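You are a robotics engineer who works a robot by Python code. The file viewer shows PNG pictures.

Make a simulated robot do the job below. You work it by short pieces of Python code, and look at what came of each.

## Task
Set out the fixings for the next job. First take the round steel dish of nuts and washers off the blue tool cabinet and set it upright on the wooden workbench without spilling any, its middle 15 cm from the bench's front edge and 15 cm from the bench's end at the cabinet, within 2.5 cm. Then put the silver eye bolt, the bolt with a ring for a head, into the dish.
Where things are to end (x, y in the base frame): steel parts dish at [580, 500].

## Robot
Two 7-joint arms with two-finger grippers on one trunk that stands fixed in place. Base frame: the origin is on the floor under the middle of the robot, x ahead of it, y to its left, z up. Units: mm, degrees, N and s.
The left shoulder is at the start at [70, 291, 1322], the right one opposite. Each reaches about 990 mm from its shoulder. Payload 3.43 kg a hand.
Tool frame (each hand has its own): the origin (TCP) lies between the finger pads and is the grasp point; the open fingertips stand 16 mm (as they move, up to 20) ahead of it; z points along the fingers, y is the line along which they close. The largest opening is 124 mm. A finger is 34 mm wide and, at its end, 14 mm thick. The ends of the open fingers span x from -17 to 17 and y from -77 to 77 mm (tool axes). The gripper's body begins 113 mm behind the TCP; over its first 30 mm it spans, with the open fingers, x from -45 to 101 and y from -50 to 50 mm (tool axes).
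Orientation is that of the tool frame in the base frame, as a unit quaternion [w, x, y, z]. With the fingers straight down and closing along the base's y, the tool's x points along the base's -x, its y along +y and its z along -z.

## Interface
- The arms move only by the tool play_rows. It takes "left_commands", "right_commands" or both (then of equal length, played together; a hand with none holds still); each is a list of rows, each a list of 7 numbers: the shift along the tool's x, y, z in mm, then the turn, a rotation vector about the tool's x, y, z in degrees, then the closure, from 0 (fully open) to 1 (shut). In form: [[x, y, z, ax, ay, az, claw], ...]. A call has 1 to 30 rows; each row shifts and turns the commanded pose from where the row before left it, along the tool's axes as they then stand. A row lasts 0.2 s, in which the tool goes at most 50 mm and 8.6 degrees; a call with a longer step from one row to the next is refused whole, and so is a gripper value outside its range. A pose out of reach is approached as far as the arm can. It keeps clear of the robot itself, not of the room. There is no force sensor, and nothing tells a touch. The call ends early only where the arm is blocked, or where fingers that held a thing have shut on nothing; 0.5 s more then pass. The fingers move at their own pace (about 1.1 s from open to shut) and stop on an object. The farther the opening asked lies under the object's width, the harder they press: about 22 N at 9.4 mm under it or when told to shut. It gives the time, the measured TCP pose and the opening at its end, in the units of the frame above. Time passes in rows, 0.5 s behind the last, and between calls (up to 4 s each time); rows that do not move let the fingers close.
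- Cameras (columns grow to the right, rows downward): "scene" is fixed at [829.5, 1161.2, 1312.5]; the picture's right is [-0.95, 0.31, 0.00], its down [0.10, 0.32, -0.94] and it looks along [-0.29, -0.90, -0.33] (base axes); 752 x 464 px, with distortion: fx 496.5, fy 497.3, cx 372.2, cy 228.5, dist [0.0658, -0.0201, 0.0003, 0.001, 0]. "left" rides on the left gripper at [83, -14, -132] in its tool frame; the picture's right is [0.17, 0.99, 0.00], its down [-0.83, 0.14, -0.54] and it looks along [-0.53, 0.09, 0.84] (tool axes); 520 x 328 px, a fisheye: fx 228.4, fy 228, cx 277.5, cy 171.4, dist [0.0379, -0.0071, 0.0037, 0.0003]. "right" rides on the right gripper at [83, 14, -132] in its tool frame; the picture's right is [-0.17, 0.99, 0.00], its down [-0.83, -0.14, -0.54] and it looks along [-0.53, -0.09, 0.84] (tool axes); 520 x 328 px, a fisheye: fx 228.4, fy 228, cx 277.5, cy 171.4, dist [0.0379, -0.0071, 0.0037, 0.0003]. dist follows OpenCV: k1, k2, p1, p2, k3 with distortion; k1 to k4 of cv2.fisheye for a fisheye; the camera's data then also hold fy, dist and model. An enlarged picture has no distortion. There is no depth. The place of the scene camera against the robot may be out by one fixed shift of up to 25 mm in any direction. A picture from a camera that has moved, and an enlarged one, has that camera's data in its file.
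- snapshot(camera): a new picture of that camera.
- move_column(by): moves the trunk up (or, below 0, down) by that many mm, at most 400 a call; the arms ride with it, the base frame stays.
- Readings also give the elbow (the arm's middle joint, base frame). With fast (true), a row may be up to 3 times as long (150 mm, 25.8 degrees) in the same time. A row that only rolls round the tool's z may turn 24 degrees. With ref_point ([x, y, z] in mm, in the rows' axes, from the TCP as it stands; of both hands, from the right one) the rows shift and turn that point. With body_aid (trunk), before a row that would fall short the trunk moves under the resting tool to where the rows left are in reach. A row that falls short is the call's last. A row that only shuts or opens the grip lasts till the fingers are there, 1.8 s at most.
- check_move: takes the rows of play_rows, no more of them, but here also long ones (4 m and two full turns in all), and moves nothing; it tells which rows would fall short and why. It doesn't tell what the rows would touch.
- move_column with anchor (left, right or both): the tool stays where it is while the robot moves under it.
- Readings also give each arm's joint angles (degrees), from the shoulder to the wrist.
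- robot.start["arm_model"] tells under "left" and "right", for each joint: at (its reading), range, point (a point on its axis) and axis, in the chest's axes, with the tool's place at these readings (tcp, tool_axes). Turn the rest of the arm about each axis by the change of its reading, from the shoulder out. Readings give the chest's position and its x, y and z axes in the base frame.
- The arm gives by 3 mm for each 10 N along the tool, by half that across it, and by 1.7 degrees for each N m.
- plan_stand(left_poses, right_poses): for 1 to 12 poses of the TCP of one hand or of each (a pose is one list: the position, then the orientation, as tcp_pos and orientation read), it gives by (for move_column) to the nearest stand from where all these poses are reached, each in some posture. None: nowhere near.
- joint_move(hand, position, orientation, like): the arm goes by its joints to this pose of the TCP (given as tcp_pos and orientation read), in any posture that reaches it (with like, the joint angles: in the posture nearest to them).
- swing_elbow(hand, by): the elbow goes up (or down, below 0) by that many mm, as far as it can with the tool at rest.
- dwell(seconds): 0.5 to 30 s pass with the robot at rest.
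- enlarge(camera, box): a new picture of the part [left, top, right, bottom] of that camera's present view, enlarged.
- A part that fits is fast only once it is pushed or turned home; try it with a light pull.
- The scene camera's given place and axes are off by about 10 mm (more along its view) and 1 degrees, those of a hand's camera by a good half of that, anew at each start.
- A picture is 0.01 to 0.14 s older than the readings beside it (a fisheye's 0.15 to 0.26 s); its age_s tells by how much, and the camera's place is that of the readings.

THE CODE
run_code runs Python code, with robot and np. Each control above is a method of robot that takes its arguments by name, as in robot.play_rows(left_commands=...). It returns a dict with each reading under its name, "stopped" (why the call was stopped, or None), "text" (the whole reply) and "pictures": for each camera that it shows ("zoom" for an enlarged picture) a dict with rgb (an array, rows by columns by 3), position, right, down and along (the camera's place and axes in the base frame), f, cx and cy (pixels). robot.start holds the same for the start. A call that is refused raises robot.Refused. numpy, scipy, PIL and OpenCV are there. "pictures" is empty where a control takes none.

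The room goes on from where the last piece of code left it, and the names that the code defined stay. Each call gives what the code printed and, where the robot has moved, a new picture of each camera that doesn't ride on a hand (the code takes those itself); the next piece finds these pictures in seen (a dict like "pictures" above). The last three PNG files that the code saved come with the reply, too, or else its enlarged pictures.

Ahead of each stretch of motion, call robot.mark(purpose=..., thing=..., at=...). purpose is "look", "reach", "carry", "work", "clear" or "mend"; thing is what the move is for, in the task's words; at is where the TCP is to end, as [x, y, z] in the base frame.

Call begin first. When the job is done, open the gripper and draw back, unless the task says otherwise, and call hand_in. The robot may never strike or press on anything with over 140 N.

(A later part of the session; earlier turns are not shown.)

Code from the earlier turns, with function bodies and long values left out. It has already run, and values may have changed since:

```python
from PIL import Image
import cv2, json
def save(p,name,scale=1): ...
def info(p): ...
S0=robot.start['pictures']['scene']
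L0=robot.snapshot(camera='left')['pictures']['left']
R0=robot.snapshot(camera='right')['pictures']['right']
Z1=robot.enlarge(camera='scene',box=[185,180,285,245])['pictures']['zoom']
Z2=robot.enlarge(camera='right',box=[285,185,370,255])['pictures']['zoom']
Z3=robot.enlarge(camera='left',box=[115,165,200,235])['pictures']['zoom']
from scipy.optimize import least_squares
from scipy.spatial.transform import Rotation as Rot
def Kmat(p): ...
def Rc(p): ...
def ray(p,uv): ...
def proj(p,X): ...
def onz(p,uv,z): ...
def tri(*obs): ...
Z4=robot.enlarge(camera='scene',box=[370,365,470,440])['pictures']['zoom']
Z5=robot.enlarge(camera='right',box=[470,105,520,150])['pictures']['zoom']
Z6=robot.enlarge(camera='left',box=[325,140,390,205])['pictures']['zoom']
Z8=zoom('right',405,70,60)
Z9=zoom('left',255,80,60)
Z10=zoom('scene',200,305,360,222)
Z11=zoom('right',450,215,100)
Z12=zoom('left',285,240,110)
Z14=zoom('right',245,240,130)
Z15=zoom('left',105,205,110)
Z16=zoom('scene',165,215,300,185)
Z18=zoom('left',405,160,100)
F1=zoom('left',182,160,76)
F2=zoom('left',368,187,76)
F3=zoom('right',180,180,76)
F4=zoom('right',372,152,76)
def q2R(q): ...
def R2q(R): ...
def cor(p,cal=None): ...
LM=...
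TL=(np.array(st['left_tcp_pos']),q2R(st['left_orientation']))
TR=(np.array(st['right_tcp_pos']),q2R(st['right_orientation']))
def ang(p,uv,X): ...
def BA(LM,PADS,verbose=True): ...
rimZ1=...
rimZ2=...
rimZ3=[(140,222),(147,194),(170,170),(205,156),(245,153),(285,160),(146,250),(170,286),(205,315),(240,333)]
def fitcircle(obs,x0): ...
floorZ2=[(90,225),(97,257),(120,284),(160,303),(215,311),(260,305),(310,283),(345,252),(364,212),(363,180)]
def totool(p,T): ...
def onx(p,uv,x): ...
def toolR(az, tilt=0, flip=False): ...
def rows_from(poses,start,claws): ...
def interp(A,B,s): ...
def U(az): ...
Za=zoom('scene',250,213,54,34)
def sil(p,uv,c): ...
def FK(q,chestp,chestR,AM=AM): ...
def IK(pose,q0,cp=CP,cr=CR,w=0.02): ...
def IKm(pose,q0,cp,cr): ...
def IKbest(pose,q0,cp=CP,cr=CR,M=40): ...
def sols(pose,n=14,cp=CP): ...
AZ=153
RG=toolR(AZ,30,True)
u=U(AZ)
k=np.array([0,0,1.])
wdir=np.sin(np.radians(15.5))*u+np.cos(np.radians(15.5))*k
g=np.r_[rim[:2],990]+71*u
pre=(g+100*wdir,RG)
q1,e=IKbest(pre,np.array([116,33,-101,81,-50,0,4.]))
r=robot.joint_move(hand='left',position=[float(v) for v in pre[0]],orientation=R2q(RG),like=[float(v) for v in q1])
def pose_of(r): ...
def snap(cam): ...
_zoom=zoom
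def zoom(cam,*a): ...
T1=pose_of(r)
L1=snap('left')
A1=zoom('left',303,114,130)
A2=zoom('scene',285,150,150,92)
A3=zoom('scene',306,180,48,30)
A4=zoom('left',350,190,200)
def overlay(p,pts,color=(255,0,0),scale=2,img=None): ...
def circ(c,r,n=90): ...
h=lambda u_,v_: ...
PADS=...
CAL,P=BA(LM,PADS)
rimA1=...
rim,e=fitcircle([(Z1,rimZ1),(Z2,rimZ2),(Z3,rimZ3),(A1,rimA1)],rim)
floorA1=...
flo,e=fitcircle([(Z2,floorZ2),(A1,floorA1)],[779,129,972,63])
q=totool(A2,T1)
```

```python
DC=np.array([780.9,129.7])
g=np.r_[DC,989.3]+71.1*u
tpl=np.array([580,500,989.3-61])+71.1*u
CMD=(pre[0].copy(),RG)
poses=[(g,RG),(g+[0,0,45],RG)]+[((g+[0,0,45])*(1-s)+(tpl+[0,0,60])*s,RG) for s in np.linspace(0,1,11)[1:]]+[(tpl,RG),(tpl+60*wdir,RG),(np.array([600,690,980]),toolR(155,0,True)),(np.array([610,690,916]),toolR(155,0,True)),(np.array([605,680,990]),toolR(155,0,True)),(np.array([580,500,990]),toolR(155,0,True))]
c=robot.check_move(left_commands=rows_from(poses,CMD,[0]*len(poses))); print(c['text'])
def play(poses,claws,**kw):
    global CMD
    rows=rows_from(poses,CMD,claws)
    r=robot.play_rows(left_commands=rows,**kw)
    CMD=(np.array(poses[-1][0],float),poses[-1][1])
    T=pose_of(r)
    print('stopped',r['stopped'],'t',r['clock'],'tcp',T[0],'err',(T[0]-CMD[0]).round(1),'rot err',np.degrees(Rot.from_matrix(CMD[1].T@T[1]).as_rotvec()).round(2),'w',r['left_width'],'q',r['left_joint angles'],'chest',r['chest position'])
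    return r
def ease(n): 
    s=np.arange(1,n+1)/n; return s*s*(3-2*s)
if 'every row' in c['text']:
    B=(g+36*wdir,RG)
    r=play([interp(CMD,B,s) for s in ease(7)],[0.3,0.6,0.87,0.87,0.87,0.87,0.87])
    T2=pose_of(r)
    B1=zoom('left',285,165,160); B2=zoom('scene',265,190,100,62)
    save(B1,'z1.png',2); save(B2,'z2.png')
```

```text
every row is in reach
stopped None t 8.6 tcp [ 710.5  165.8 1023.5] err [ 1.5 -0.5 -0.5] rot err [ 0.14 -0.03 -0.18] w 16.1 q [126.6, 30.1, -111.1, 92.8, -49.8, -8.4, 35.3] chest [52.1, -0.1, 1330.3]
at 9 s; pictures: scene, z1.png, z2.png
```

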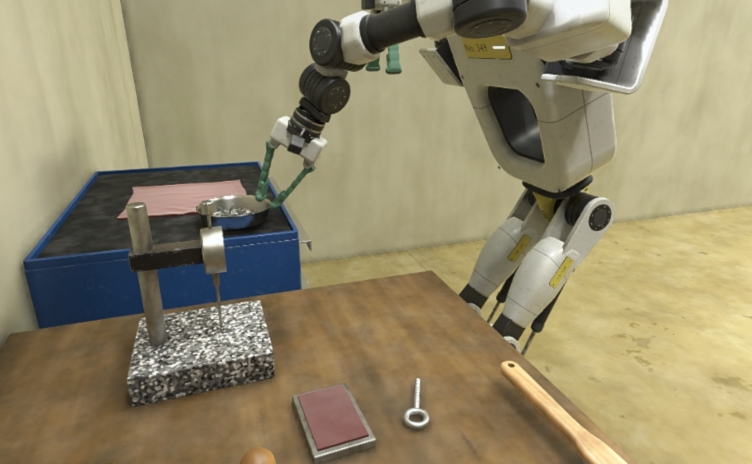

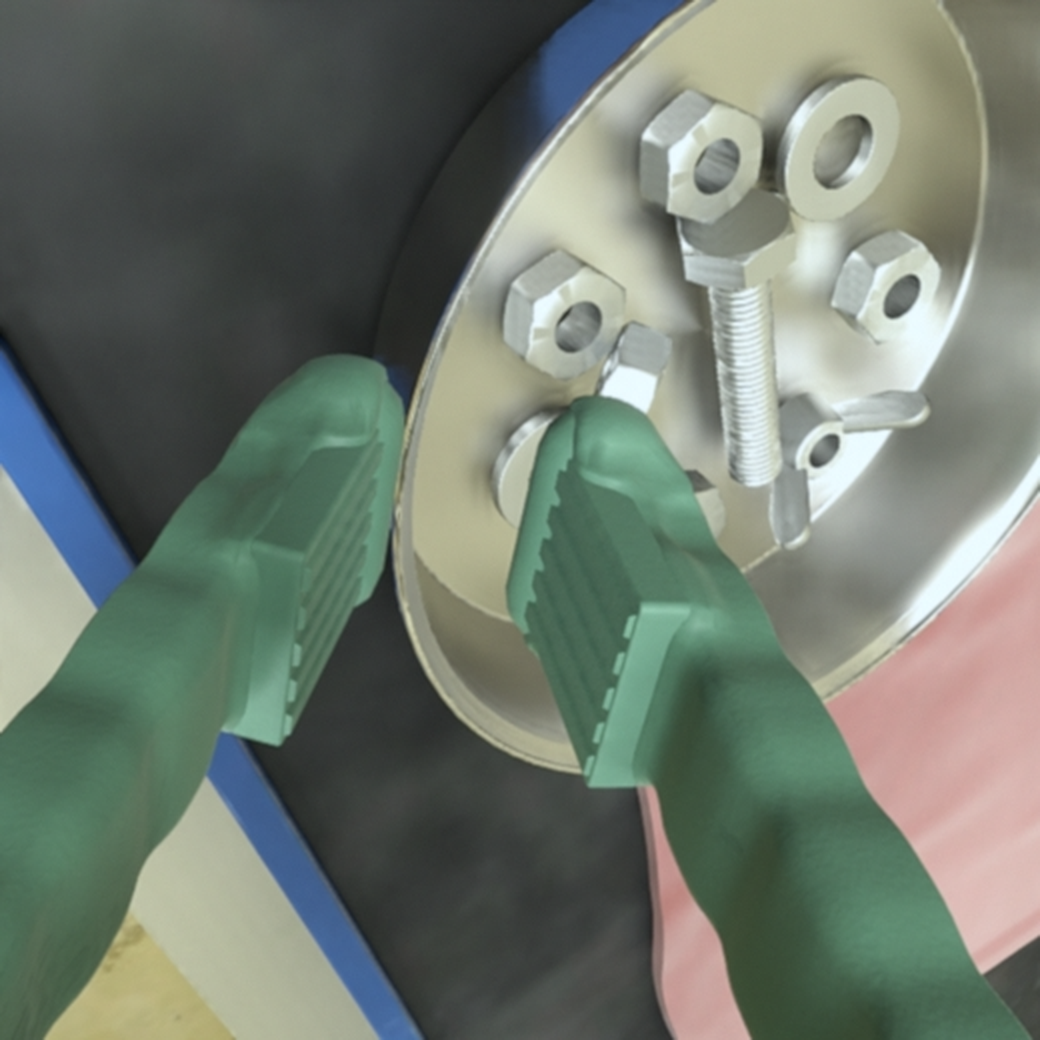

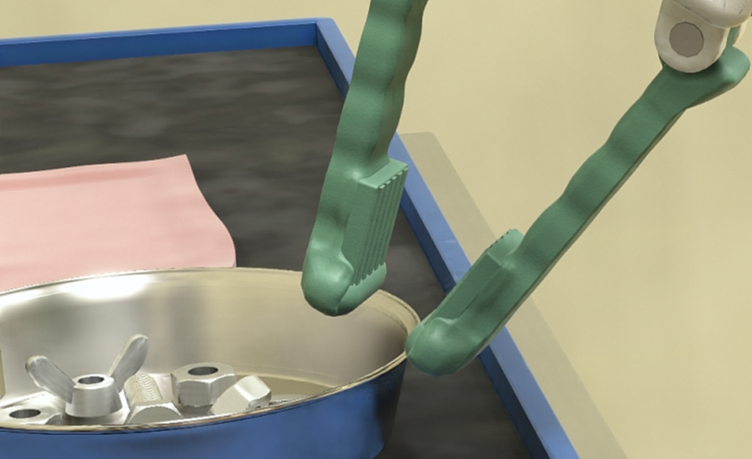

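```python
rimB1=[h(*x) for x in [(660,20),(570,113),(490,228),(430,360),(400,470),(394,560),(412,645),(455,714),(520,757),(570,770),(850,685),(950,607),(1030,515)]]
X=onz(cor(B1),rimB1,1000); print(np.linalg.norm(X[:,:2]-DC,axis=1).round(1))
q=totool(B1,T2); print([onx(q,h(*uv),x).round(1) for uv,x in [((302,553),12.25),((280,745),-12.25),((641,604),12.25),((588,786),-12.25)]])
q=totool(B2,T2); print([onx(q,uv,x).round(1) for uv,x in [((377,189),12.25),((407,165),-12.25),((686,40),15)]])
for n,uv in (('nutA',(578,326)),('nutC',(717,165)),('nutE',(902,296)),('wing',(823,451))):
    print(n,tri(*[(cor(p),v) for p,v in LM[n]+[(B1,h(*uv))]]),P[n].round(1))
print(T2[1].T@(B1['position']-T2[0]))
```

```text
[75.8 75.3 74.7 74.  74.  74.  73.7 73.3 72.8 72.7 73.9 76.2 76.6]
[array([ 12.2, -17.1, -19.1]), array([-12.2, -16.8, -20.1]), array([ 12.2,  17.6, -19.5]), array([-12.2,  17.5, -20.3])]
[array([ 12.2,  16.9, -21.7]), array([-12.2,  17.2, -21.9]), array([  15. ,  -38.1, -103.9])]
nutA (array([754. , 152.3, 979.5]), [0.1, 0.6, 0.6]) [753.3 152.3 980. ]
nutC (array([781.6, 166.5, 980.3]), [0.2, 0.7, 0.7]) [780.7 166.4 980.9]
nutE (array([816.1, 122.3, 980.9]), [0.4, 0.5, 0.4, 0.9]) [815.9 122.  980.8]
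wing (array([796.7,  97.8, 981.1]), [0.8, 0.6, 0.2, 0.2, 0.9]) [796.7  97.5 980.8]
[  83.356  -12.441 -134.064]
at 9 s; pictures: none, as the robot has not moved
```

```python
g2=g+0.5*u
poses=[interp(CMD,(g2,RG),s) for s in ease(5)]+[(g2,RG)]*2
r=play(poses,[0.87]*5+[1,1])
T3=pose_of(r)
C1=zoom('left',330,150,240); C2=zoom('scene',245,205,120,74)
Image.fromarray(overlay(C1,circ(rim[:3],rim[3]))).save('z1.png'); Image.fromarray(overlay(C2,circ(rim[:3],rim[3]),scale=1.5)).save('z2.png')
```

```text
stopped None t 10.7 tcp [717.7 162.  989.9] err [ 0.6 -0.2  0.6] rot err [ 0.31  0.02 -0.53] w 3.0 q [123.2, 28.3, -112.9, 89.4, -46.3, -9.5, 33.7] chest [52.1, -0.0, 1330.3]
at 11 s; pictures: scene, z1.png, z2.png
```

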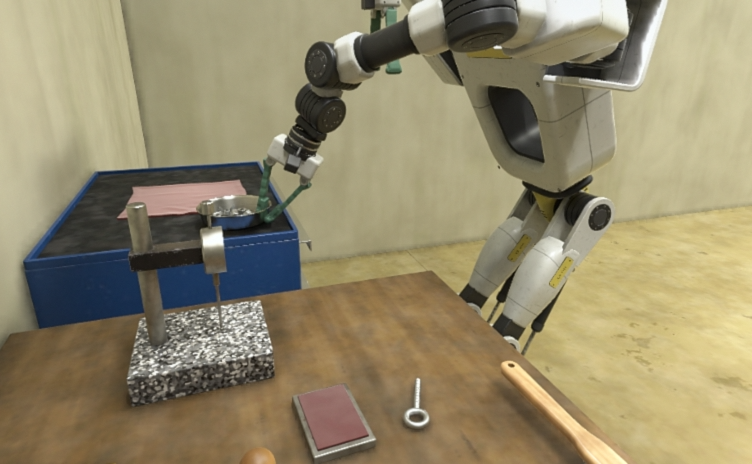

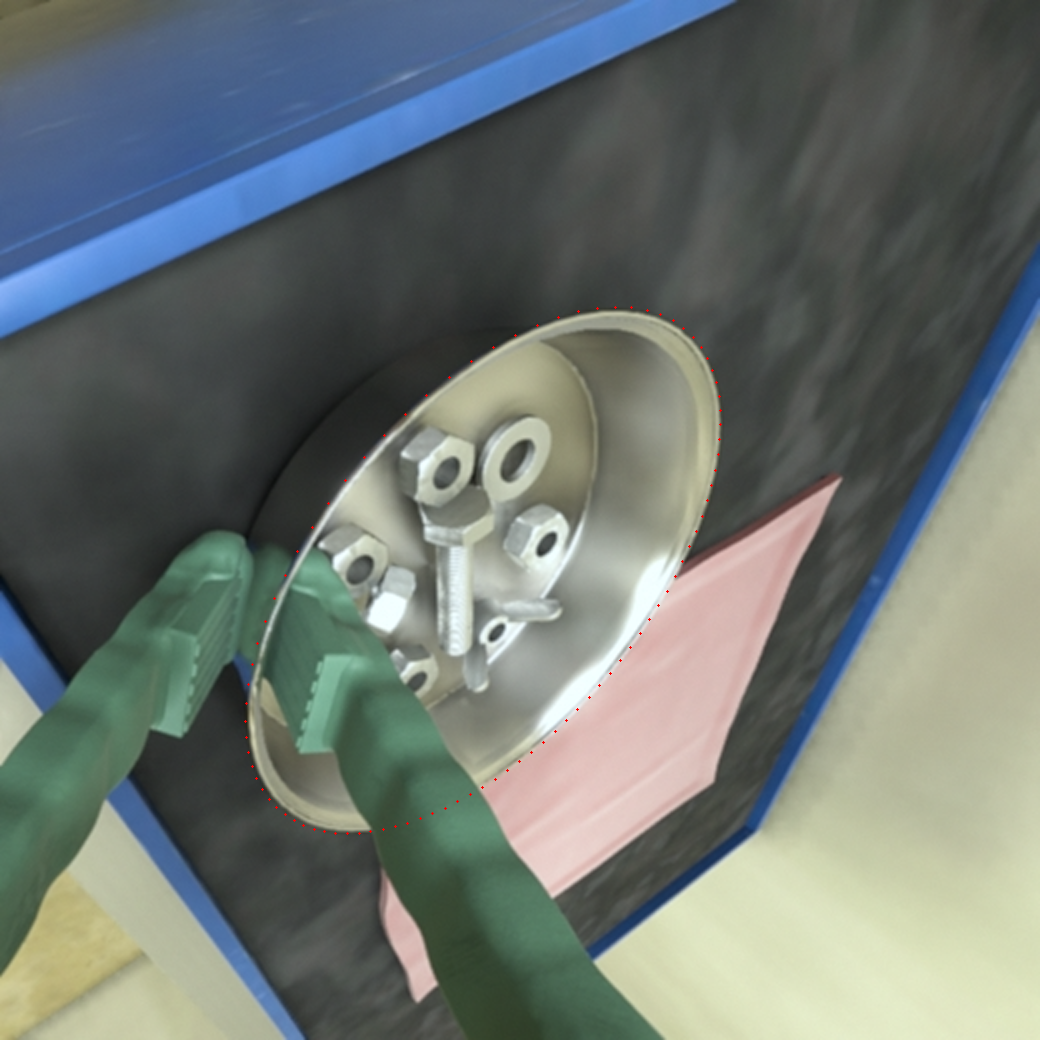

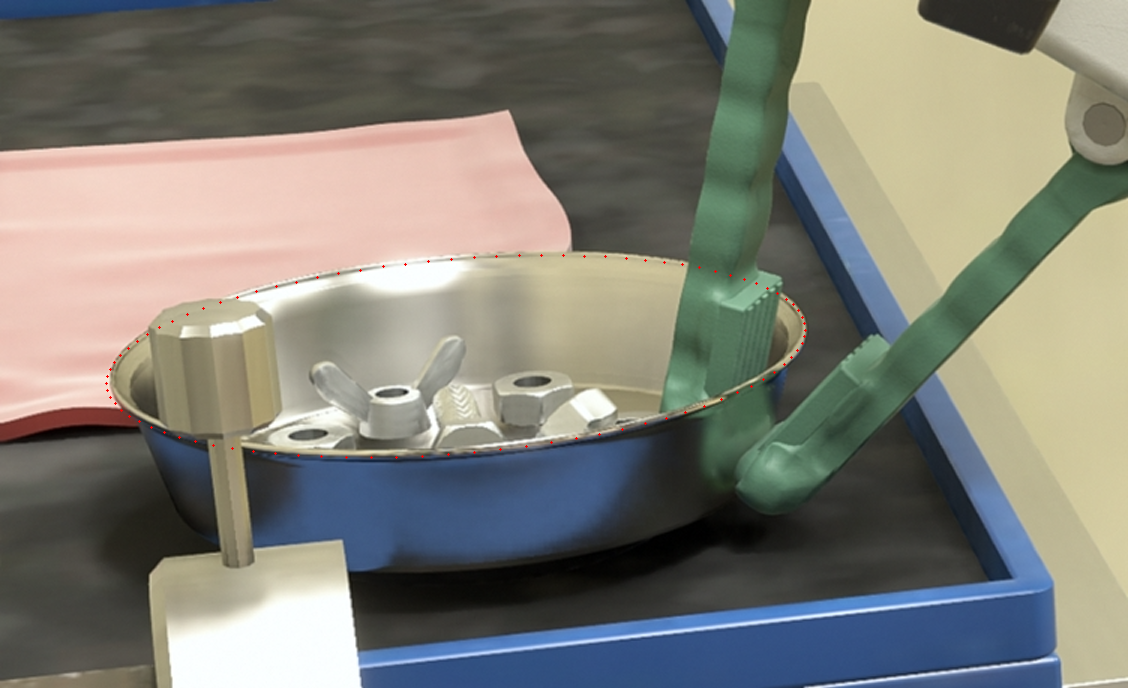

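```python
robot.mark(purpose='carry',thing='steel dish of nuts and washers',at=[float(v) for v in tpl])
poses=[interp(CMD,(g2+[0,0,45],RG),s) for s in ease(6)]
r=play(poses,[1]*6)
T4=pose_of(r)
def carried(T,T0=T3,c=None): return (T[1]@T0[1].T@((circ(rim[:3],rim[3]) if c is None else c)-T0[0]).T).T+T[0]
D1=zoom('left',330,150,240); D2=zoom('scene',245,195,120,74)
Image.fromarray(overlay(D1,carried(T4))).save('z1.png'); Image.fromarray(overlay(D2,carried(T4),scale=1.5)).save('z2.png')
```

```text
stopped None t 12.2 tcp [ 718.5  162.8 1034.6] err [1.4 0.6 0.3] rot err [0.13 0.17 0.04] w 3.6 q [126.9, 29.1, -110.5, 91.0, -50.6, -7.4, 35.0] chest [52.4, -0.0, 1330.3]
at 12 s; pictures: scene, z1.png, z2.png
```

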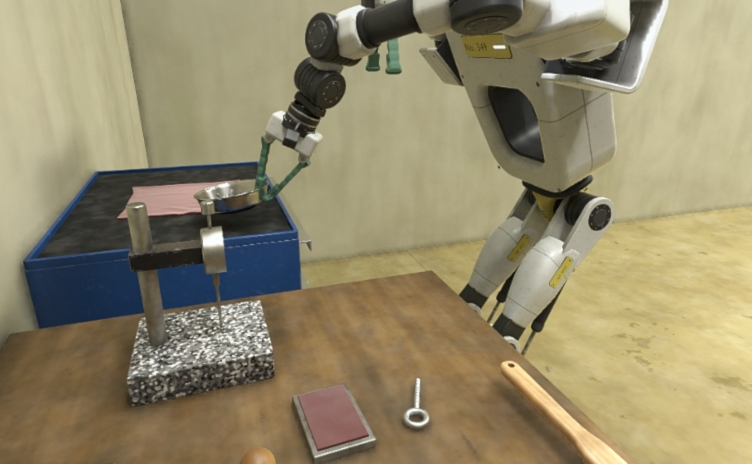

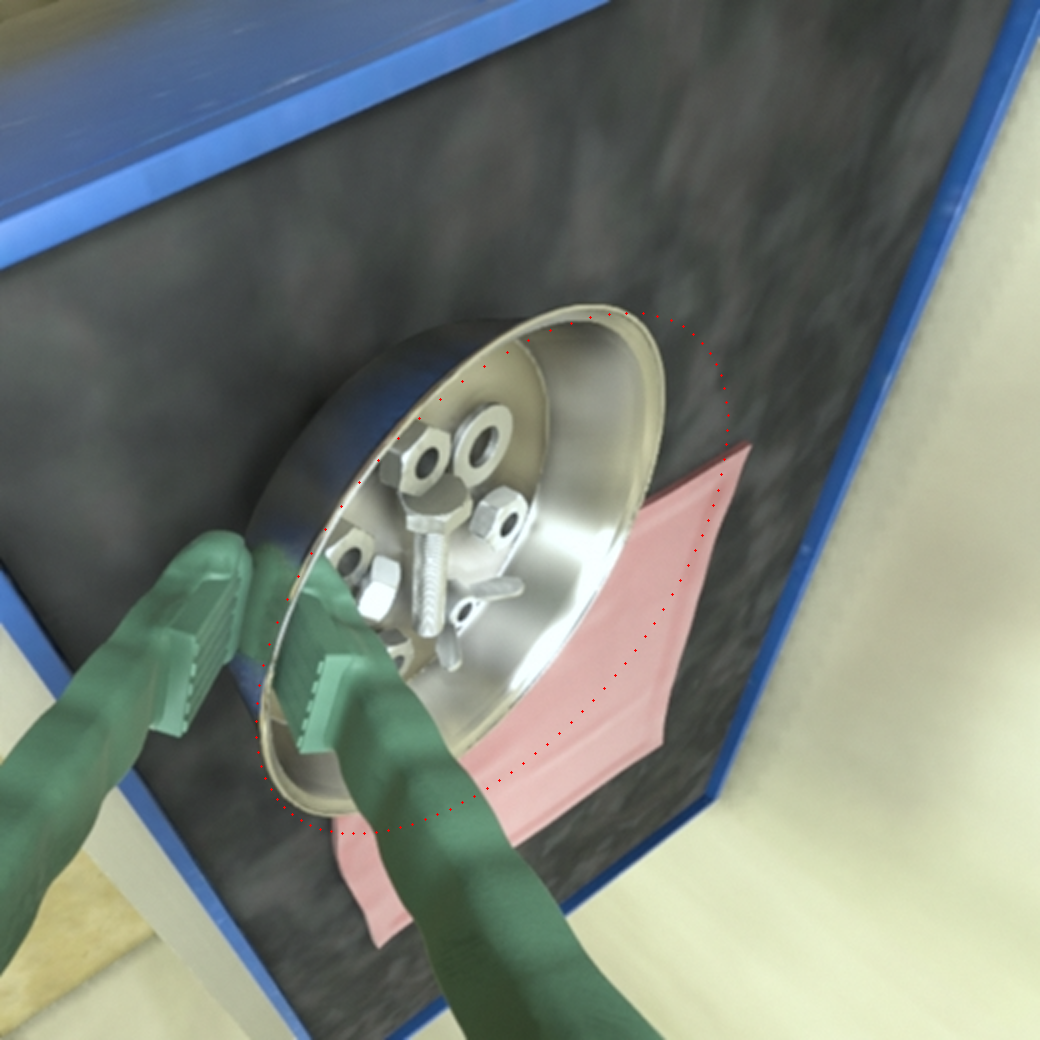

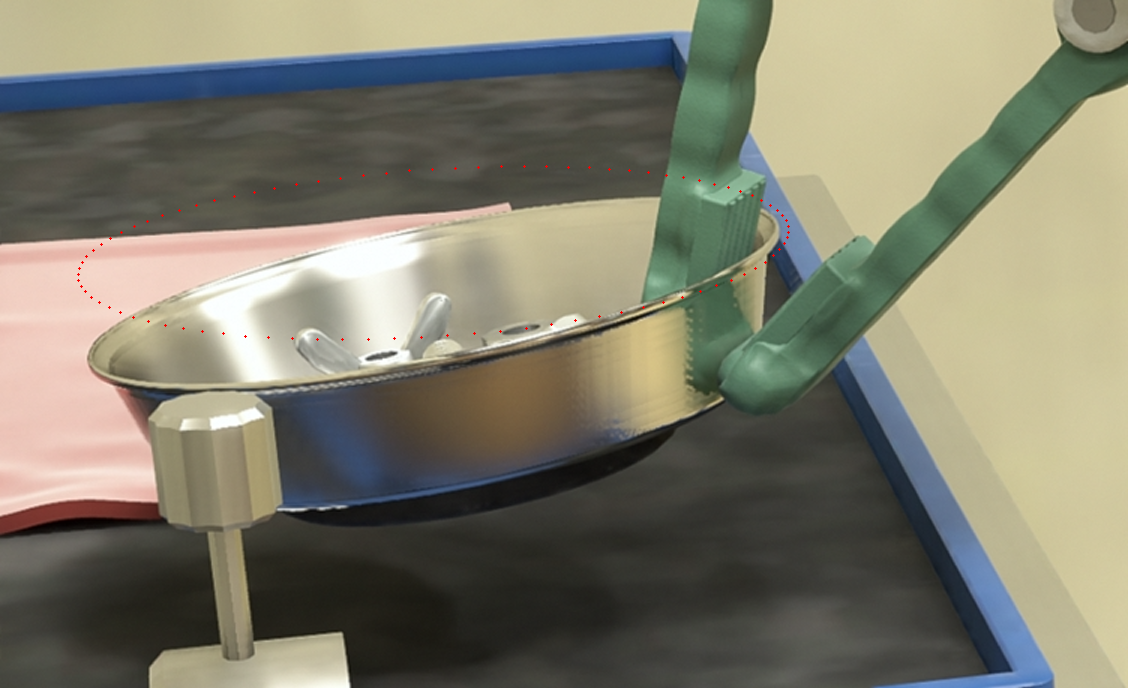

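```python
h15=lambda u_,v_:((u_+.5)/1.5-.5,(v_+.5)/1.5-.5)
def fit3d(obs,c0,R0=75.1):
    def f(x):
        n=Rot.from_rotvec(np.radians([x[3],x[4],0])).apply([0,0,1]); r=[]
        for p,pts in obs:
            q=cor(p); d=ray(q,pts); t=((x[:3]-q['position'])@n)/(d@n); X=q['position']+d*t[:,None]
            v=X-x[:3]; vn=v/np.linalg.norm(v,axis=1)[:,None]; Y=x[:3]+R0*vn; tan=np.cross(n,vn); m=np.cross(tan,d); m/=np.linalg.norm(m,axis=1)[:,None]
            r.append(((X-Y)*m).sum(1))
        return np.concatenate(r)
    s=least_squares(f,np.r_[c0,0,0]); x=s.x
    return x[:3],Rot.from_rotvec(np.radians([x[3],x[4],0])).apply([0,0,1]),np.abs(s.fun).max()
pD1=[h(*x) for x in [(595,304),(635,316),(660,360),(665,410),(652,480),(620,560),(575,635),(520,703),(470,750),(340,816),(300,808),(270,780),(259,730),(268,665),(295,580),(340,500),(400,420),(470,355),(540,314)]]
pD2=[h15(*x) for x in [(87,362),(100,334),(150,303),(230,272),(330,243),(440,219),(550,203),(640,197),(775,215),(780,232),(760,262),(700,292),(600,328),(500,355),(400,377),(300,391),(130,389),(97,377)]]
for obs in ([(D1,pD1)],[(D2,pD2)],[(D1,pD1),(D2,pD2)]):
    c,n,e=fit3d(obs,[781,130,1035]); print(c,n,e,'tilt about tangent',np.degrees(np.arcsin(-n@u)).round(1),'side',np.degrees(np.arcsin(n@np.cross(k,u))).round(1))
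cT=T4[1].T@(c-T4[0]); nT=T4[1].T@n; print(cT,nT)
```

```text
[ 782.587  128.626 1033.507] [ 0.11  -0.057  0.992] 0.41254846600583106 tilt about tangent 7.1 side 0.0
[ 782.565  131.529 1035.919] [ 0.117 -0.047  0.992] 0.38863418431469227 tilt about tangent 7.2 side -0.6
[ 782.198  129.445 1034.874] [ 0.117 -0.051  0.992] 1.6050043150104094 tilt about tangent 7.3 side -0.4
[-0.864 62.484 35.569] [ 0.011  0.604 -0.797]
at 12 s; pictures: none, as the robot has not moved
```

```python
RP=toolR(AZ,37,True)
cT=np.array([-1.3,62.3,36.5])
hov=np.array([580,500,898+40+20])-RP@cT
print(hov)
def sm(x): x=np.clip(x,0,1); return x*x*(3-2*x)
N=20; p0=CMD[0].copy(); poses=[]
for i in range(1,N+1):
    t=i/N; s=sm(t/0.92)
    p=p0+(hov-p0)*s
    p[2]=p0[2]+12*sm(t/0.25)+(hov[2]-p0[2]-12)*sm((t-0.45)/0.55)
    poses.append((p,toolR(AZ,30+7*sm(t/0.3),True)))
for p,R in poses[::2]: print((p+R@cT).round())
c=robot.check_move(left_commands=rows_from(poses+[(hov-[0,0,24],RP)],CMD,[1]*(N+1))); print(c['text'])
if 'every row' in c['text']:
    r=play(poses,[1]*N); T5=pose_of(r)
    def circ3(c,n,R=75.1,m=90):
        a=np.cross(n,[1,0,0]);a/=np.linalg.norm(a);b=np.cross(n,a);th=np.linspace(0,2*np.pi,m,endpoint=False)
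        return c+R*(np.outer(np.cos(th),a)+np.outer(np.sin(th),b))
    cc=circ3(T5[0]+T5[1]@cT,T5[1]@nT)
    uv=proj(cor(S0),[575,500,945])
    E1=zoom('left',330,150,240); E2=zoom('scene',uv[0],uv[1],180,111)
    Image.fromarray(overlay(E1,cc)).save('z1.png'); Image.fromarray(overlay(E2,cc,scale=1.5)).save('z2.png')
    E0=snap('left'); save(E0,'l.png',2)
```

```text
[516.686 533.719 949.657]
[ 779.  131. 1036.]
[ 767.  155. 1046.]
[ 744.  196. 1054.]
[ 715.  249. 1055.]
[ 683.  308. 1055.]
[ 651.  368. 1046.]
[ 622.  423. 1026.]
[ 598.  467. 1000.]
[583. 494. 976.]
[580. 500. 960.]
every row is in reach
stopped None t 16.5 tcp [518.4 534.1 949.9] err [1.7 0.4 0.2] rot err [0.15 0.11 0.01] w 3.6 q [120.3, 91.4, -116.8, 109.4, -33.2, 0.2, -12.5] chest [52.3, 0.2, 1330.6]
at 17 s; pictures: scene, z1.png, z2.png, l.png
```

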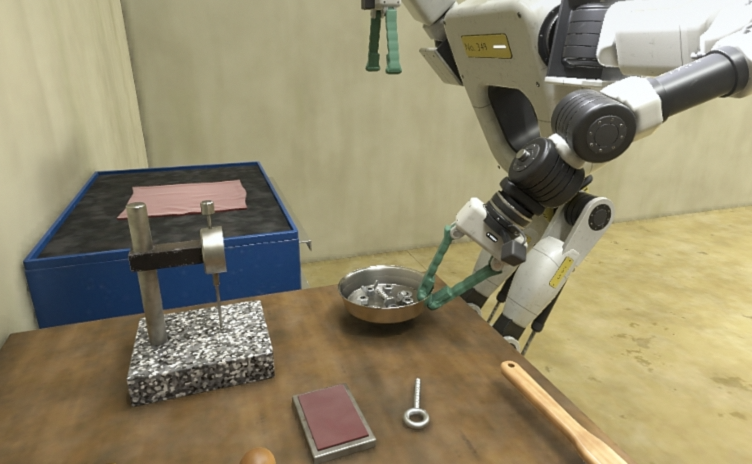

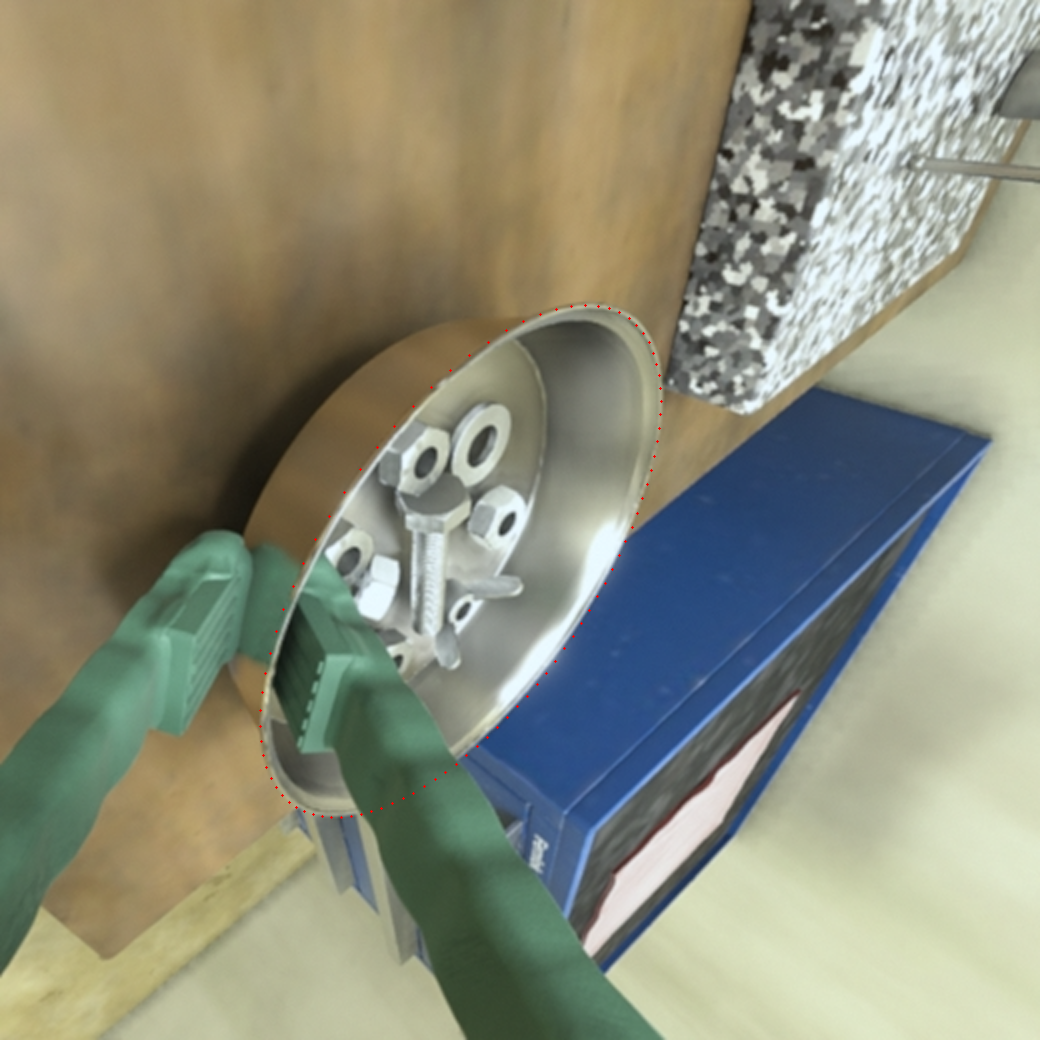

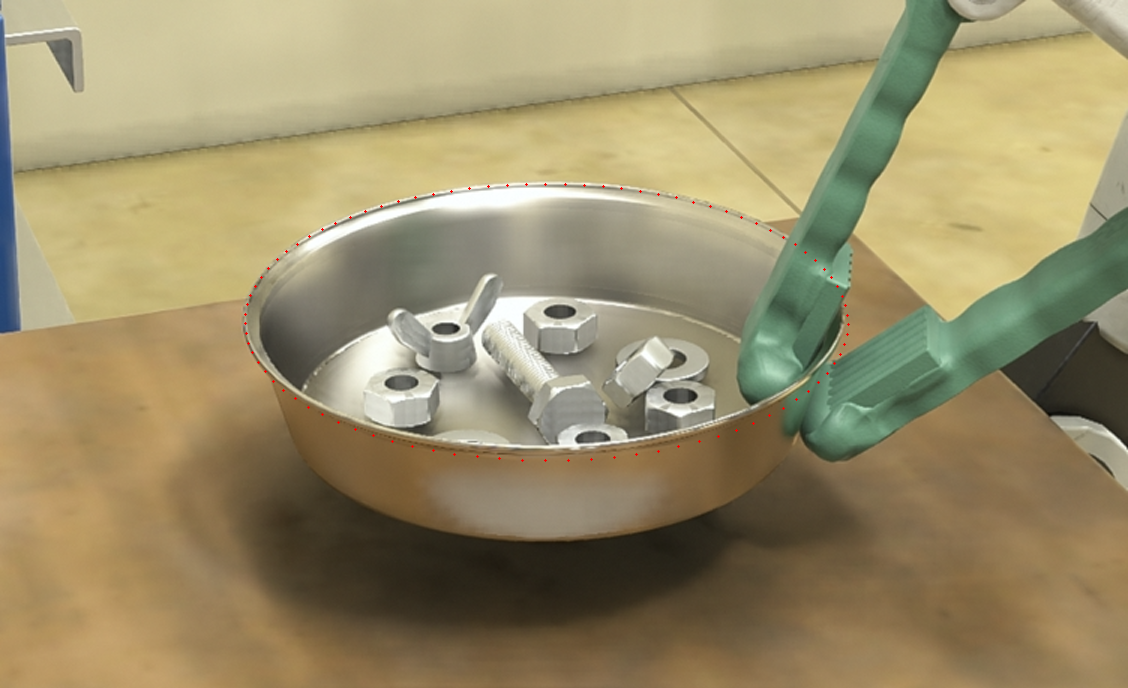

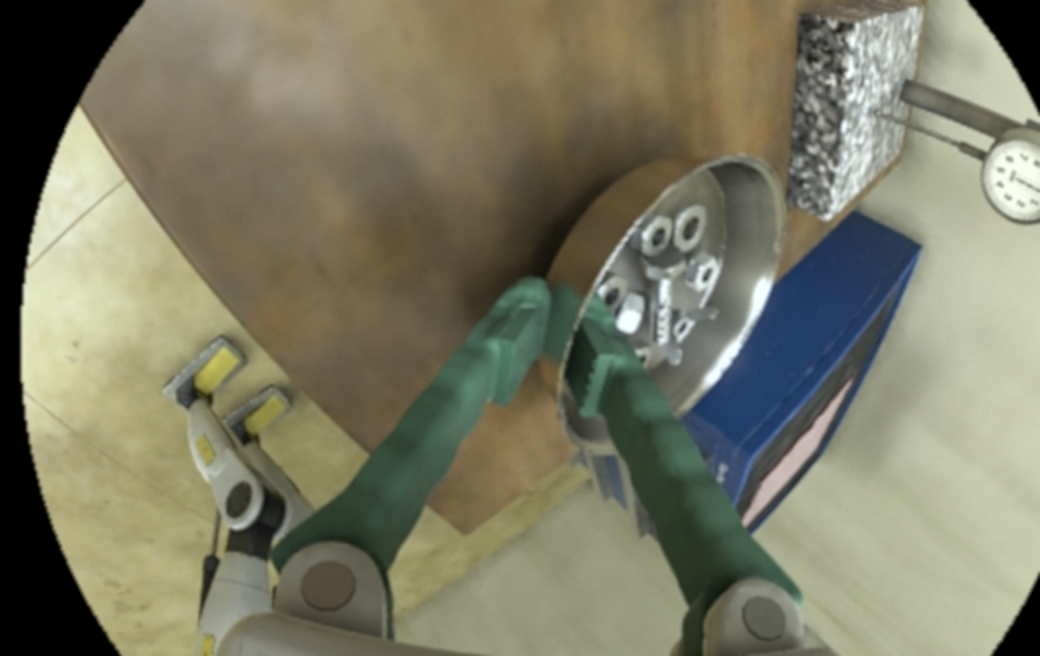

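```python
E1['sig']=0.003;E0['sig']=0.004
LM['corner'].append((E1,h(106,960)))
LM['probe']=[(E1,h(908,163)),(Z10,(414,280)),(Z12,(260,146)),(Z11,(155,170))]
PADS+=[(E2,h15(940,368),T5,1,-1),(E2,h15(924,306),T5,-1,-1)][:0]
CAL,P=BA(LM,PADS,verbose=False); print(CAL); print({n:P[n].round(1) for n in ('corner','pap1','pap2','probe','ink1','wing')})
print(tri(*[(cor(p),v) for p,v in LM['corner']]),tri(*[(cor(p),v) for p,v in LM['probe']]))
c,n,e=fit3d([(D2,pD2)],[781,130,1035]); q=cor(D2)
for name,pts in (('foot',[(300,518),(340,525),(400,525),(500,508),(600,473),(655,446),(674,430)]),('bottom',[(290,511),(400,502),(500,480),(600,450),(700,412)])):
    d=ray(q,[h15(*x) for x in pts])
    for H in (32,34,36,38,40,42):
        t=((c-H*n-q['position'])@n)/(d@n); print(name,H,np.linalg.norm(q['position']+d*t[:,None]-(c-H*n),axis=1).round(1))
q=totool(E2,T5); print([onx(q,h15(*uv),x).round(1) for uv,x in [((940,368),12.25),((924,306),-12.25)]])
```

```text
{'scene': array([ 4.695,  6.754,  7.191, -0.332,  0.492,  0.482]), 'left': array([ 0.319, -4.649, -0.877, -0.62 , -0.007, -0.257]), 'right': array([ 4.933,  2.822,  7.835, -0.178, -0.141,  0.046])}
{'corner': array([431.4, 351.9, 894.2]), 'pap1': array([612.8, 810.7, 895.9]), 'pap2': array([691.5, 812.8, 893.3]), 'probe': array([830.8, 519.3, 937.4]), 'ink1': array([695.1, 653.2, 909.5]), 'wing': array([797.7,  96.7, 978.8])}
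(array([431.5, 351.9, 894. ]), [0.7, 0.5, 0.4, 0.8]) (array([830.7, 519.2, 936.8]), [1.8, 1.5, 1.0, 1.2])
foot 32 [60.8 66.9 72.  72.7 65.8 60.8 56.6]
foot 34 [55.2 60.3 64.8 65.2 58.9 55.  51.9]
foot 36 [50.2 54.  57.6 57.7 52.1 49.8 47.9]
foot 38 [45.9 48.1 50.6 50.2 45.6 45.2 45. ]
foot 40 [42.6 42.8 43.8 42.8 39.5 41.6 43.3]
foot 42 [40.6 38.2 37.2 35.3 34.  39.1 43. ]
bottom 32 [56.5 54.1 50.3 49.4 55.6]
bottom 34 [51.6 47.  42.7 43.1 52.4]
bottom 36 [47.4 40.1 35.1 37.2 50.3]
bottom 38 [44.2 33.5 27.4 32.2 49.4]
bottom 40 [42.2 27.4 19.9 28.4 49.7]
bottom 42 [41.6 22.3 12.4 26.4 51.2]
[array([ 12.2, -19.2, -17.6]), array([-12.2, -13.2, -18.6])]
at 17 s; pictures: none, as the robot has not moved
```

```python
G1=zoom('scene',465,265,160,99)
G2=zoom('left',440,60,120)
G3=zoom('scene',205,350,180,111)
save(G1,'z1.png',1.5);save(G2,'z2.png',2);save(G3,'z3.png',1.5)
```

```text
at 17 s; pictures: z1.png, z2.png, z3.png
```

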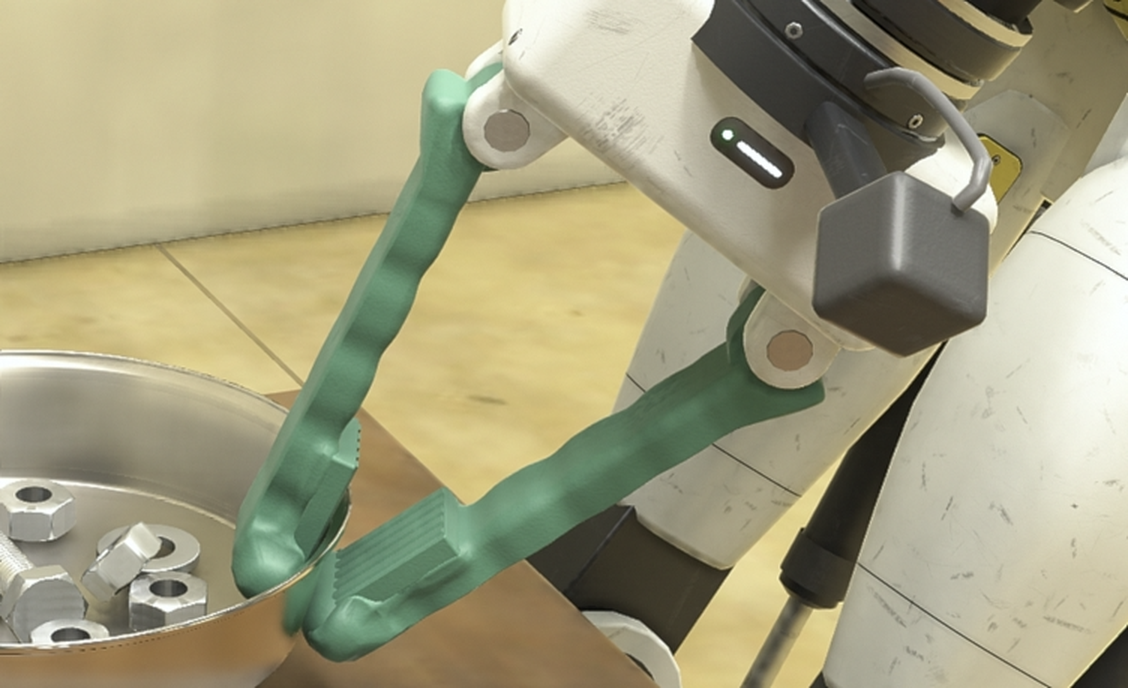

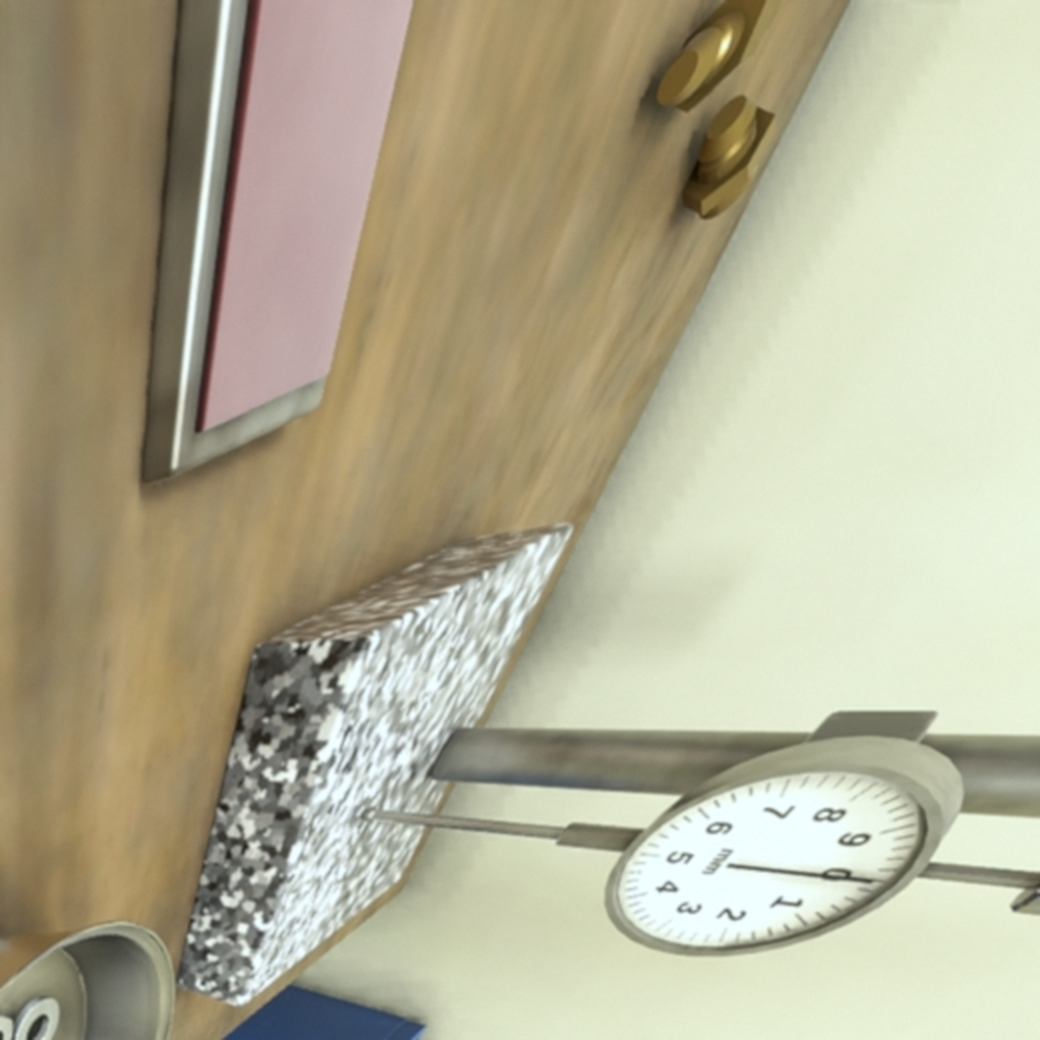

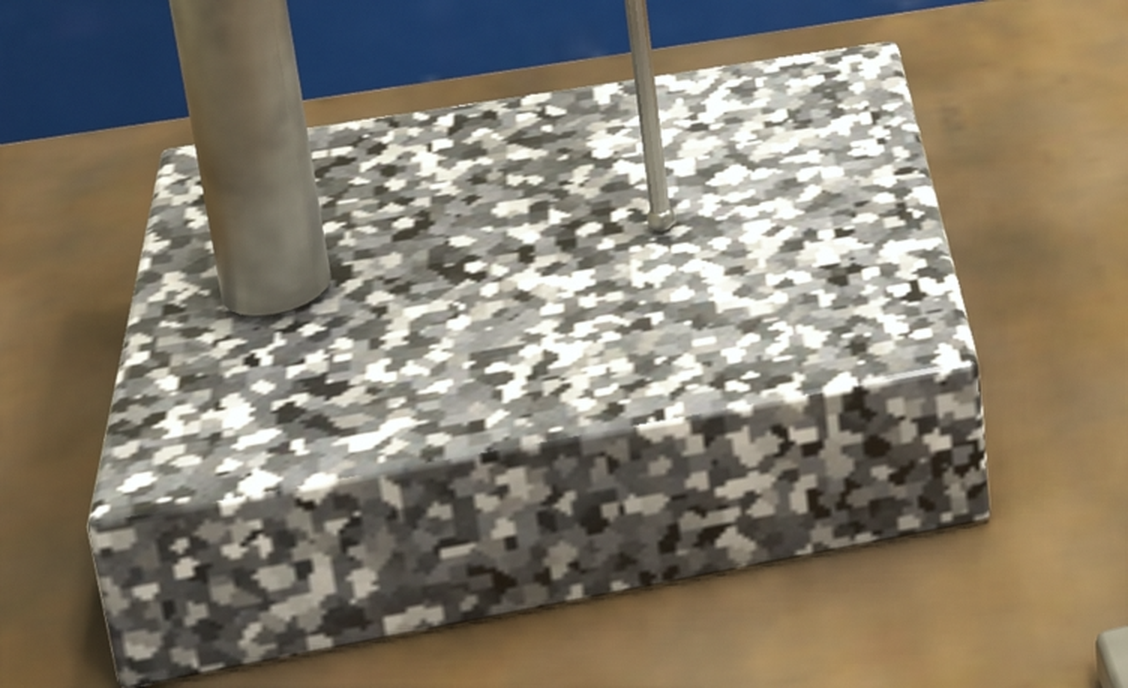

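```python
rr=robot.snapshot(camera='left'); print(rr['text'][:300]); print(T5[1].T@(rr['pictures']['left']['position']-T5[0]))
def orth(R): U_,_,Vt=np.linalg.svd(R); return U_@Vt
STA={'L0':(TL,[L0,Z3,Z6,Z9,Z12,Z15,Z18,F1,F2]),'R0':(TR,[R0,Z2,Z5,Z8,Z11,Z14,F3,F4]),'T1':(T1,[L1,A1,A4]),'T2':(T2,[B1]),'T3':(T3,[C1]),'T4':(T4,[D1]),'T5':(T5,[E0,E1,G2])}
for s_,(T,ps) in STA.items():
    for p in ps: p['sta']=s_
    print(s_,T[1].T@(ps[0]['position']-T[0]),np.degrees(Rot.from_matrix(T[1].T@orth(Rc(ps[0]))).as_rotvec()))
G2['sig']=0.0015;E1['sig']=0.002;B1['sig']=0.002
LM['probe']=[(E1,h(910,163)),(G3,h15(660,220)),(G2,h(369,815)),(Z12,(260,146))]
LM['ink1'].append((G2,h(203,431)));LM['ink2'].append((G2,h(329,375)))
LM['dial']=[(G2,h(768,870)),(Z12,(268.5,272)),(Z11,(259,249))][:0] or [(G2,h(729,866)),(Z12,(268,264)),(Z11,(253,243))]
LM['grb']=[(G2,h(255,648)),(G3,h15(988,521)),(Z12,(370,67))]
LM['cl1'].append((E1,h(586,958))) if False else None
for n_,uv in (('nutA',(578,326)),('nutC',(717,165)),('nutE',(902,296)),('wing',(823,451))): LM[n_].append((B1,h(*uv)))
LM['wing5']=[(E1,h(463,610)),(E2,h15(446,328))]
LM['nutE5']=[(E1,h(507,523)),(E2,h15(402,382))]
LM['nutA5']=[(E1,h(349,561)),(E2,h15(680,395))]
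LM['nutC5']=[(E1,h(426,461)),(E2,h15(593,437))]
# tool-fixed points: (pic, uv, station, kind, sx, sy)
sname={id(TL):'L0',id(TR):'R0',id(T1):'T1'}
TP=[(p,uv,sname[id(T)],'pad',sx,sy) for p,uv,T,sx,sy in PADS]
TP+=[(A2,(354,33),'T1','pin',1,1),(A2,(528,139),'T1','pin',1,-1),(B2,(686,40),'T2','pin',1,-1),(C2,h15(1105,124),'T3','pin',1,-1),(G1,h15(506,131),'T5','pin',1,1),(G1,h15(789,350),'T5','pin',1,-1),
     (L0,h(328,586),'L0','pin',1,-1),(L0,h(765,618),'L0','pin',1,1),(R0,h(288,607),'R0','pin',1,-1),(R0,h(767,587),'R0','pin',1,1)]
def BA2(verbose=True):
    names=list(LM); sts=list(STA)
    nom={}
    for cam in('left','right'):
        ss=[s_ for s_ in sts if STA[s_][1][0]['cam']==cam]
        nom[cam]=(np.mean([STA[s_][0][1].T@(STA[s_][1][0]['position']-STA[s_][0][0]) for s_ in ss],0),orth(np.mean([STA[s_][0][1].T@Rc(STA[s_][1][0]) for s_ in ss],0)))
    def dc(p,uv): return orth(Rc(p)).T@ray(p,uv)
    OB=[(p.get('sta','scene'),dc(p,uv),p.get('sig',0.001),i) for i,n in enumerate(names) for p,uv in LM[n]]
    OT=[(p.get('sta','scene'),dc(p,uv),0.001 if p['cam']=='scene' else 0.003,s_,kind,sx,sy) for p,uv,s_,kind,sx,sy in TP]
    ns=len(sts); o=24+6*ns
    x0=np.r_[np.zeros(18),[12.3,55.4,-21,15,38,-103],np.zeros(6*ns),np.concatenate([tri(*[(cor(p),v) for p,v in LM[n]])[0] for n in names])]
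    ex=lambda T,e:(T[0]+T[1]@e[:3],T[1]@Rot.from_rotvec(np.radians(e[3:])).as_matrix())
    def unpack(x):
        M={'left':ex(nom['left'],x[6:12]),'right':ex(nom['right'],x[12:18])}
        TT={s_:ex(STA[s_][0],x[24+6*i:30+6*i]) for i,s_ in enumerate(sts)}
        C={'scene':ex((S0['position'],orth(Rc(S0))),x[:6])}
        for s_ in sts:
            m=M[STA[s_][1][0]['cam']]; C[s_]=(TT[s_][0]+TT[s_][1]@m[0],TT[s_][1]@m[1])
        return M,TT,C
    def f(x):
        M,TT,C=unpack(x); Pp=x[o:].reshape(-1,3)
        r=[x[:3]/15,x[3:6]/0.8,x[6:9]/4,x[9:12]/0.5,x[12:15]/4,x[15:18]/0.5,(x[24:o].reshape(-1,6)/[.7,.7,.7,.2,.2,.2]).ravel()]
        for c_,d,sg,i in OB:
            v=C[c_][1].T@(Pp[i]-C[c_][0]); r.append((v/np.linalg.norm(v)-d)/sg)
        for c_,d,sg,s_,kind,sx,sy in OT:
            g_=x[18:21] if kind=='pad' else x[21:24]
            v=C[c_][1].T@(TT[s_][0]+TT[s_][1]@(g_*[sx,sy,1])-C[c_][0]); r.append((v/np.linalg.norm(v)-d)/sg)
        return np.concatenate(r)
    s=least_squares(f,x0,loss='soft_l1',max_nfev=40); x=s.x; sd=np.sqrt(np.diag(np.linalg.inv(s.jac.T@s.jac)))
    Pp=dict(zip(names,x[o:].reshape(-1,3)))
    if verbose:
        print('cost',s.cost,len(s.fun)); print(x[:18].reshape(3,6)); print('geom',x[18:24],sd[18:24]); print(x[24:o].reshape(-1,6))
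        for i,n in enumerate(names): print(n,Pp[n].round(1),sd[o+3*i:o+3+3*i].round(1))
    return x,Pp,unpack(x)
xb,P,(MM,TT,CC)=BA2()
```

```text
taken
[  82.534  -13.686 -133.288]
L0 [  81.774  -12.964 -134.1  ] [-27.093 -22.819  78.001]
R0 [  83.9   14.7 -133.7] [-23.927 -28.282  96.616]
T1 [  82.995  -12.803 -131.938] [-27.024 -22.831  77.986]
T2 [  83.356  -12.441 -134.064] [-26.974 -22.847  78.173]
T3 [  81.821  -10.822 -131.004] [-27.053 -22.921  78.436]
T4 [  81.996  -13.62  -131.746] [-27.026 -22.884  78.012]
T5 [  82.534  -13.686 -133.288] [-26.95  -22.812  78.111]
cost 18.577873867039134 402
[[ 6.814  4.956  8.979 -0.268  0.434  0.341]
 [ 0.211 -2.306 -3.033 -0.508  0.    -0.353]
 [ 5.038  4.239  5.933 -0.079 -0.165 -0.057]]
geom [  12.296   55.569  -21.467   14.348   37.892 -103.856] [0.177 0.312 1.713 0.736 0.343 1.742]
[[ 0.032  0.329 -0.208  0.048  0.009 -0.112]
 [-0.088 -0.22   0.077 -0.012 -0.013 -0.034]
 [ 0.326 -0.229  0.329 -0.092  0.049  0.01 ]
 [-0.52  -0.127 -0.205 -0.024 -0.048  0.013]
 [ 0.048 -0.007  0.131 -0.008 -0.01   0.002]
 [ 0.    -0.     0.     0.    -0.    -0.   ]
 [-0.015  0.347 -0.1   -0.019 -0.047 -0.013]]
wing [796.2  97.  981.2] [1.1 1.  1.7]
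nut [764.8  96.8 980.7] [1.  1.  1.7]
corner [430.3 351.2 896.8] [1.  0.9 1.9]
hole [495.8 715.6 938.3] [1.4 1.1 2. ]
post [ 907.9  519.  1127.5] [1.3 1.2 1.6]
knob [ 828.   519.1 1123.6] [1.2 1.1 1.6]
cl1 [ 745.8 -228.6  965.4] [1.4 1.7 1.9]
cl2 [1012.  -236.5  965.8] [2.  2.  1.9]
cl3 [1015.3   25.9  965.6] [1.7 1.5 1.7]
cl4 [751.2  34.7 963.4] [1.7 1.1 2.2]
ink1 [692.6 651.9 911.8] [1.4 1.  1.8]
ink2 [749.4 654.9 912.2] [1.4 1.1 1.8]
ink3 [688.2 742.5 911.9] [1.5 1.3 2. ]
ink4 [745.2 745.5 912.4] [1.6 1.4 2. ]
pap1 [610.  808.3 898.6] [2.1 2.8 3.4]
pap2 [688.3 810.5 895.9] [2.5 2.9 3.4]
cabc [1124.8 -434.8  970.5] [2.6 2.8 2.1]
nutA [752.8 151.7 980.4] [1.  0.9 1.7]
nutC [780.4 165.9 981. ] [1.1 0.9 1.8]
nutE [815.5 121.5 981. ] [1.1 1.  1.6]
cabf [ 670.7 -426.9  972. ] [ 2.1 18.7  5.4]
probe [828.1 519.1 940.2] [1.5 1.1 1.8]
dial [ 816.1  519.5 1052.7] [1.3 1.1 1.7]
grb [769.7 593.3 899.1] [1.4 1.1 1.8]
wing5 [596.7 468.9 940.2] [1.1 1.4 1.8]
nutE5 [616.2 493.  939.8] [1.2 1.2 1.8]
nutA5 [553.9 524.2 941.5] [1.1 1.2 1.9]
nutC5 [581.9 537.9 941.3] [1.2 1.1 1.9]
at 17 s; pictures: none, as the robot has not moved
```

```python
CAL['scene']=xb[:6].copy(); CAL['left']=xb[6:12].copy(); CAL['right']=xb[12:18].copy()
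down=(CMD[0]+[-1.0,0,-23.8],RP)
robot.mark(purpose='carry',thing='steel dish of nuts and washers',at=[float(v) for v in down[0]])
r=play([interp(CMD,down,s) for s in (0.15,0.45,0.72,0.9,1.0)],[1]*5); T6=pose_of(r)
cc=circ3(T6[0]+T6[1]@cT,T6[1]@nT)
H1=zoom('left',330,150,240); H2=zoom('scene',388,305,180,111)
Image.fromarray(overlay(H1,cc)).save('z1.png'); Image.fromarray(overlay(H2,cc,scale=1.5)).save('z2.png')
print('ring',tri((cor(Z4),(351,326)),(cor(Z5),(228,282))))
print('tip',tri((cor(Z4),(362,97)),(cor(Z5),(139,254)),(cor(Z6),(200,151))))
```

```text
stopped None t 17.7 tcp [515.9 533.5 929. ] err [ 0.2 -0.2  3.1] rot err [-0.48  0.05 -0.13] w 3.6 q [117.2, 90.3, -118.7, 107.9, -27.9, 0.3, -13.6] chest [51.3, 0.1, 1331.5]
ring (array([625.2, 725.7, 902.2]), [0.0, 0.0])
tip (array([597. , 663.7, 902.7]), [0.8, 0.7, 0.7])
at 18 s; pictures: scene, z1.png, z2.png
```

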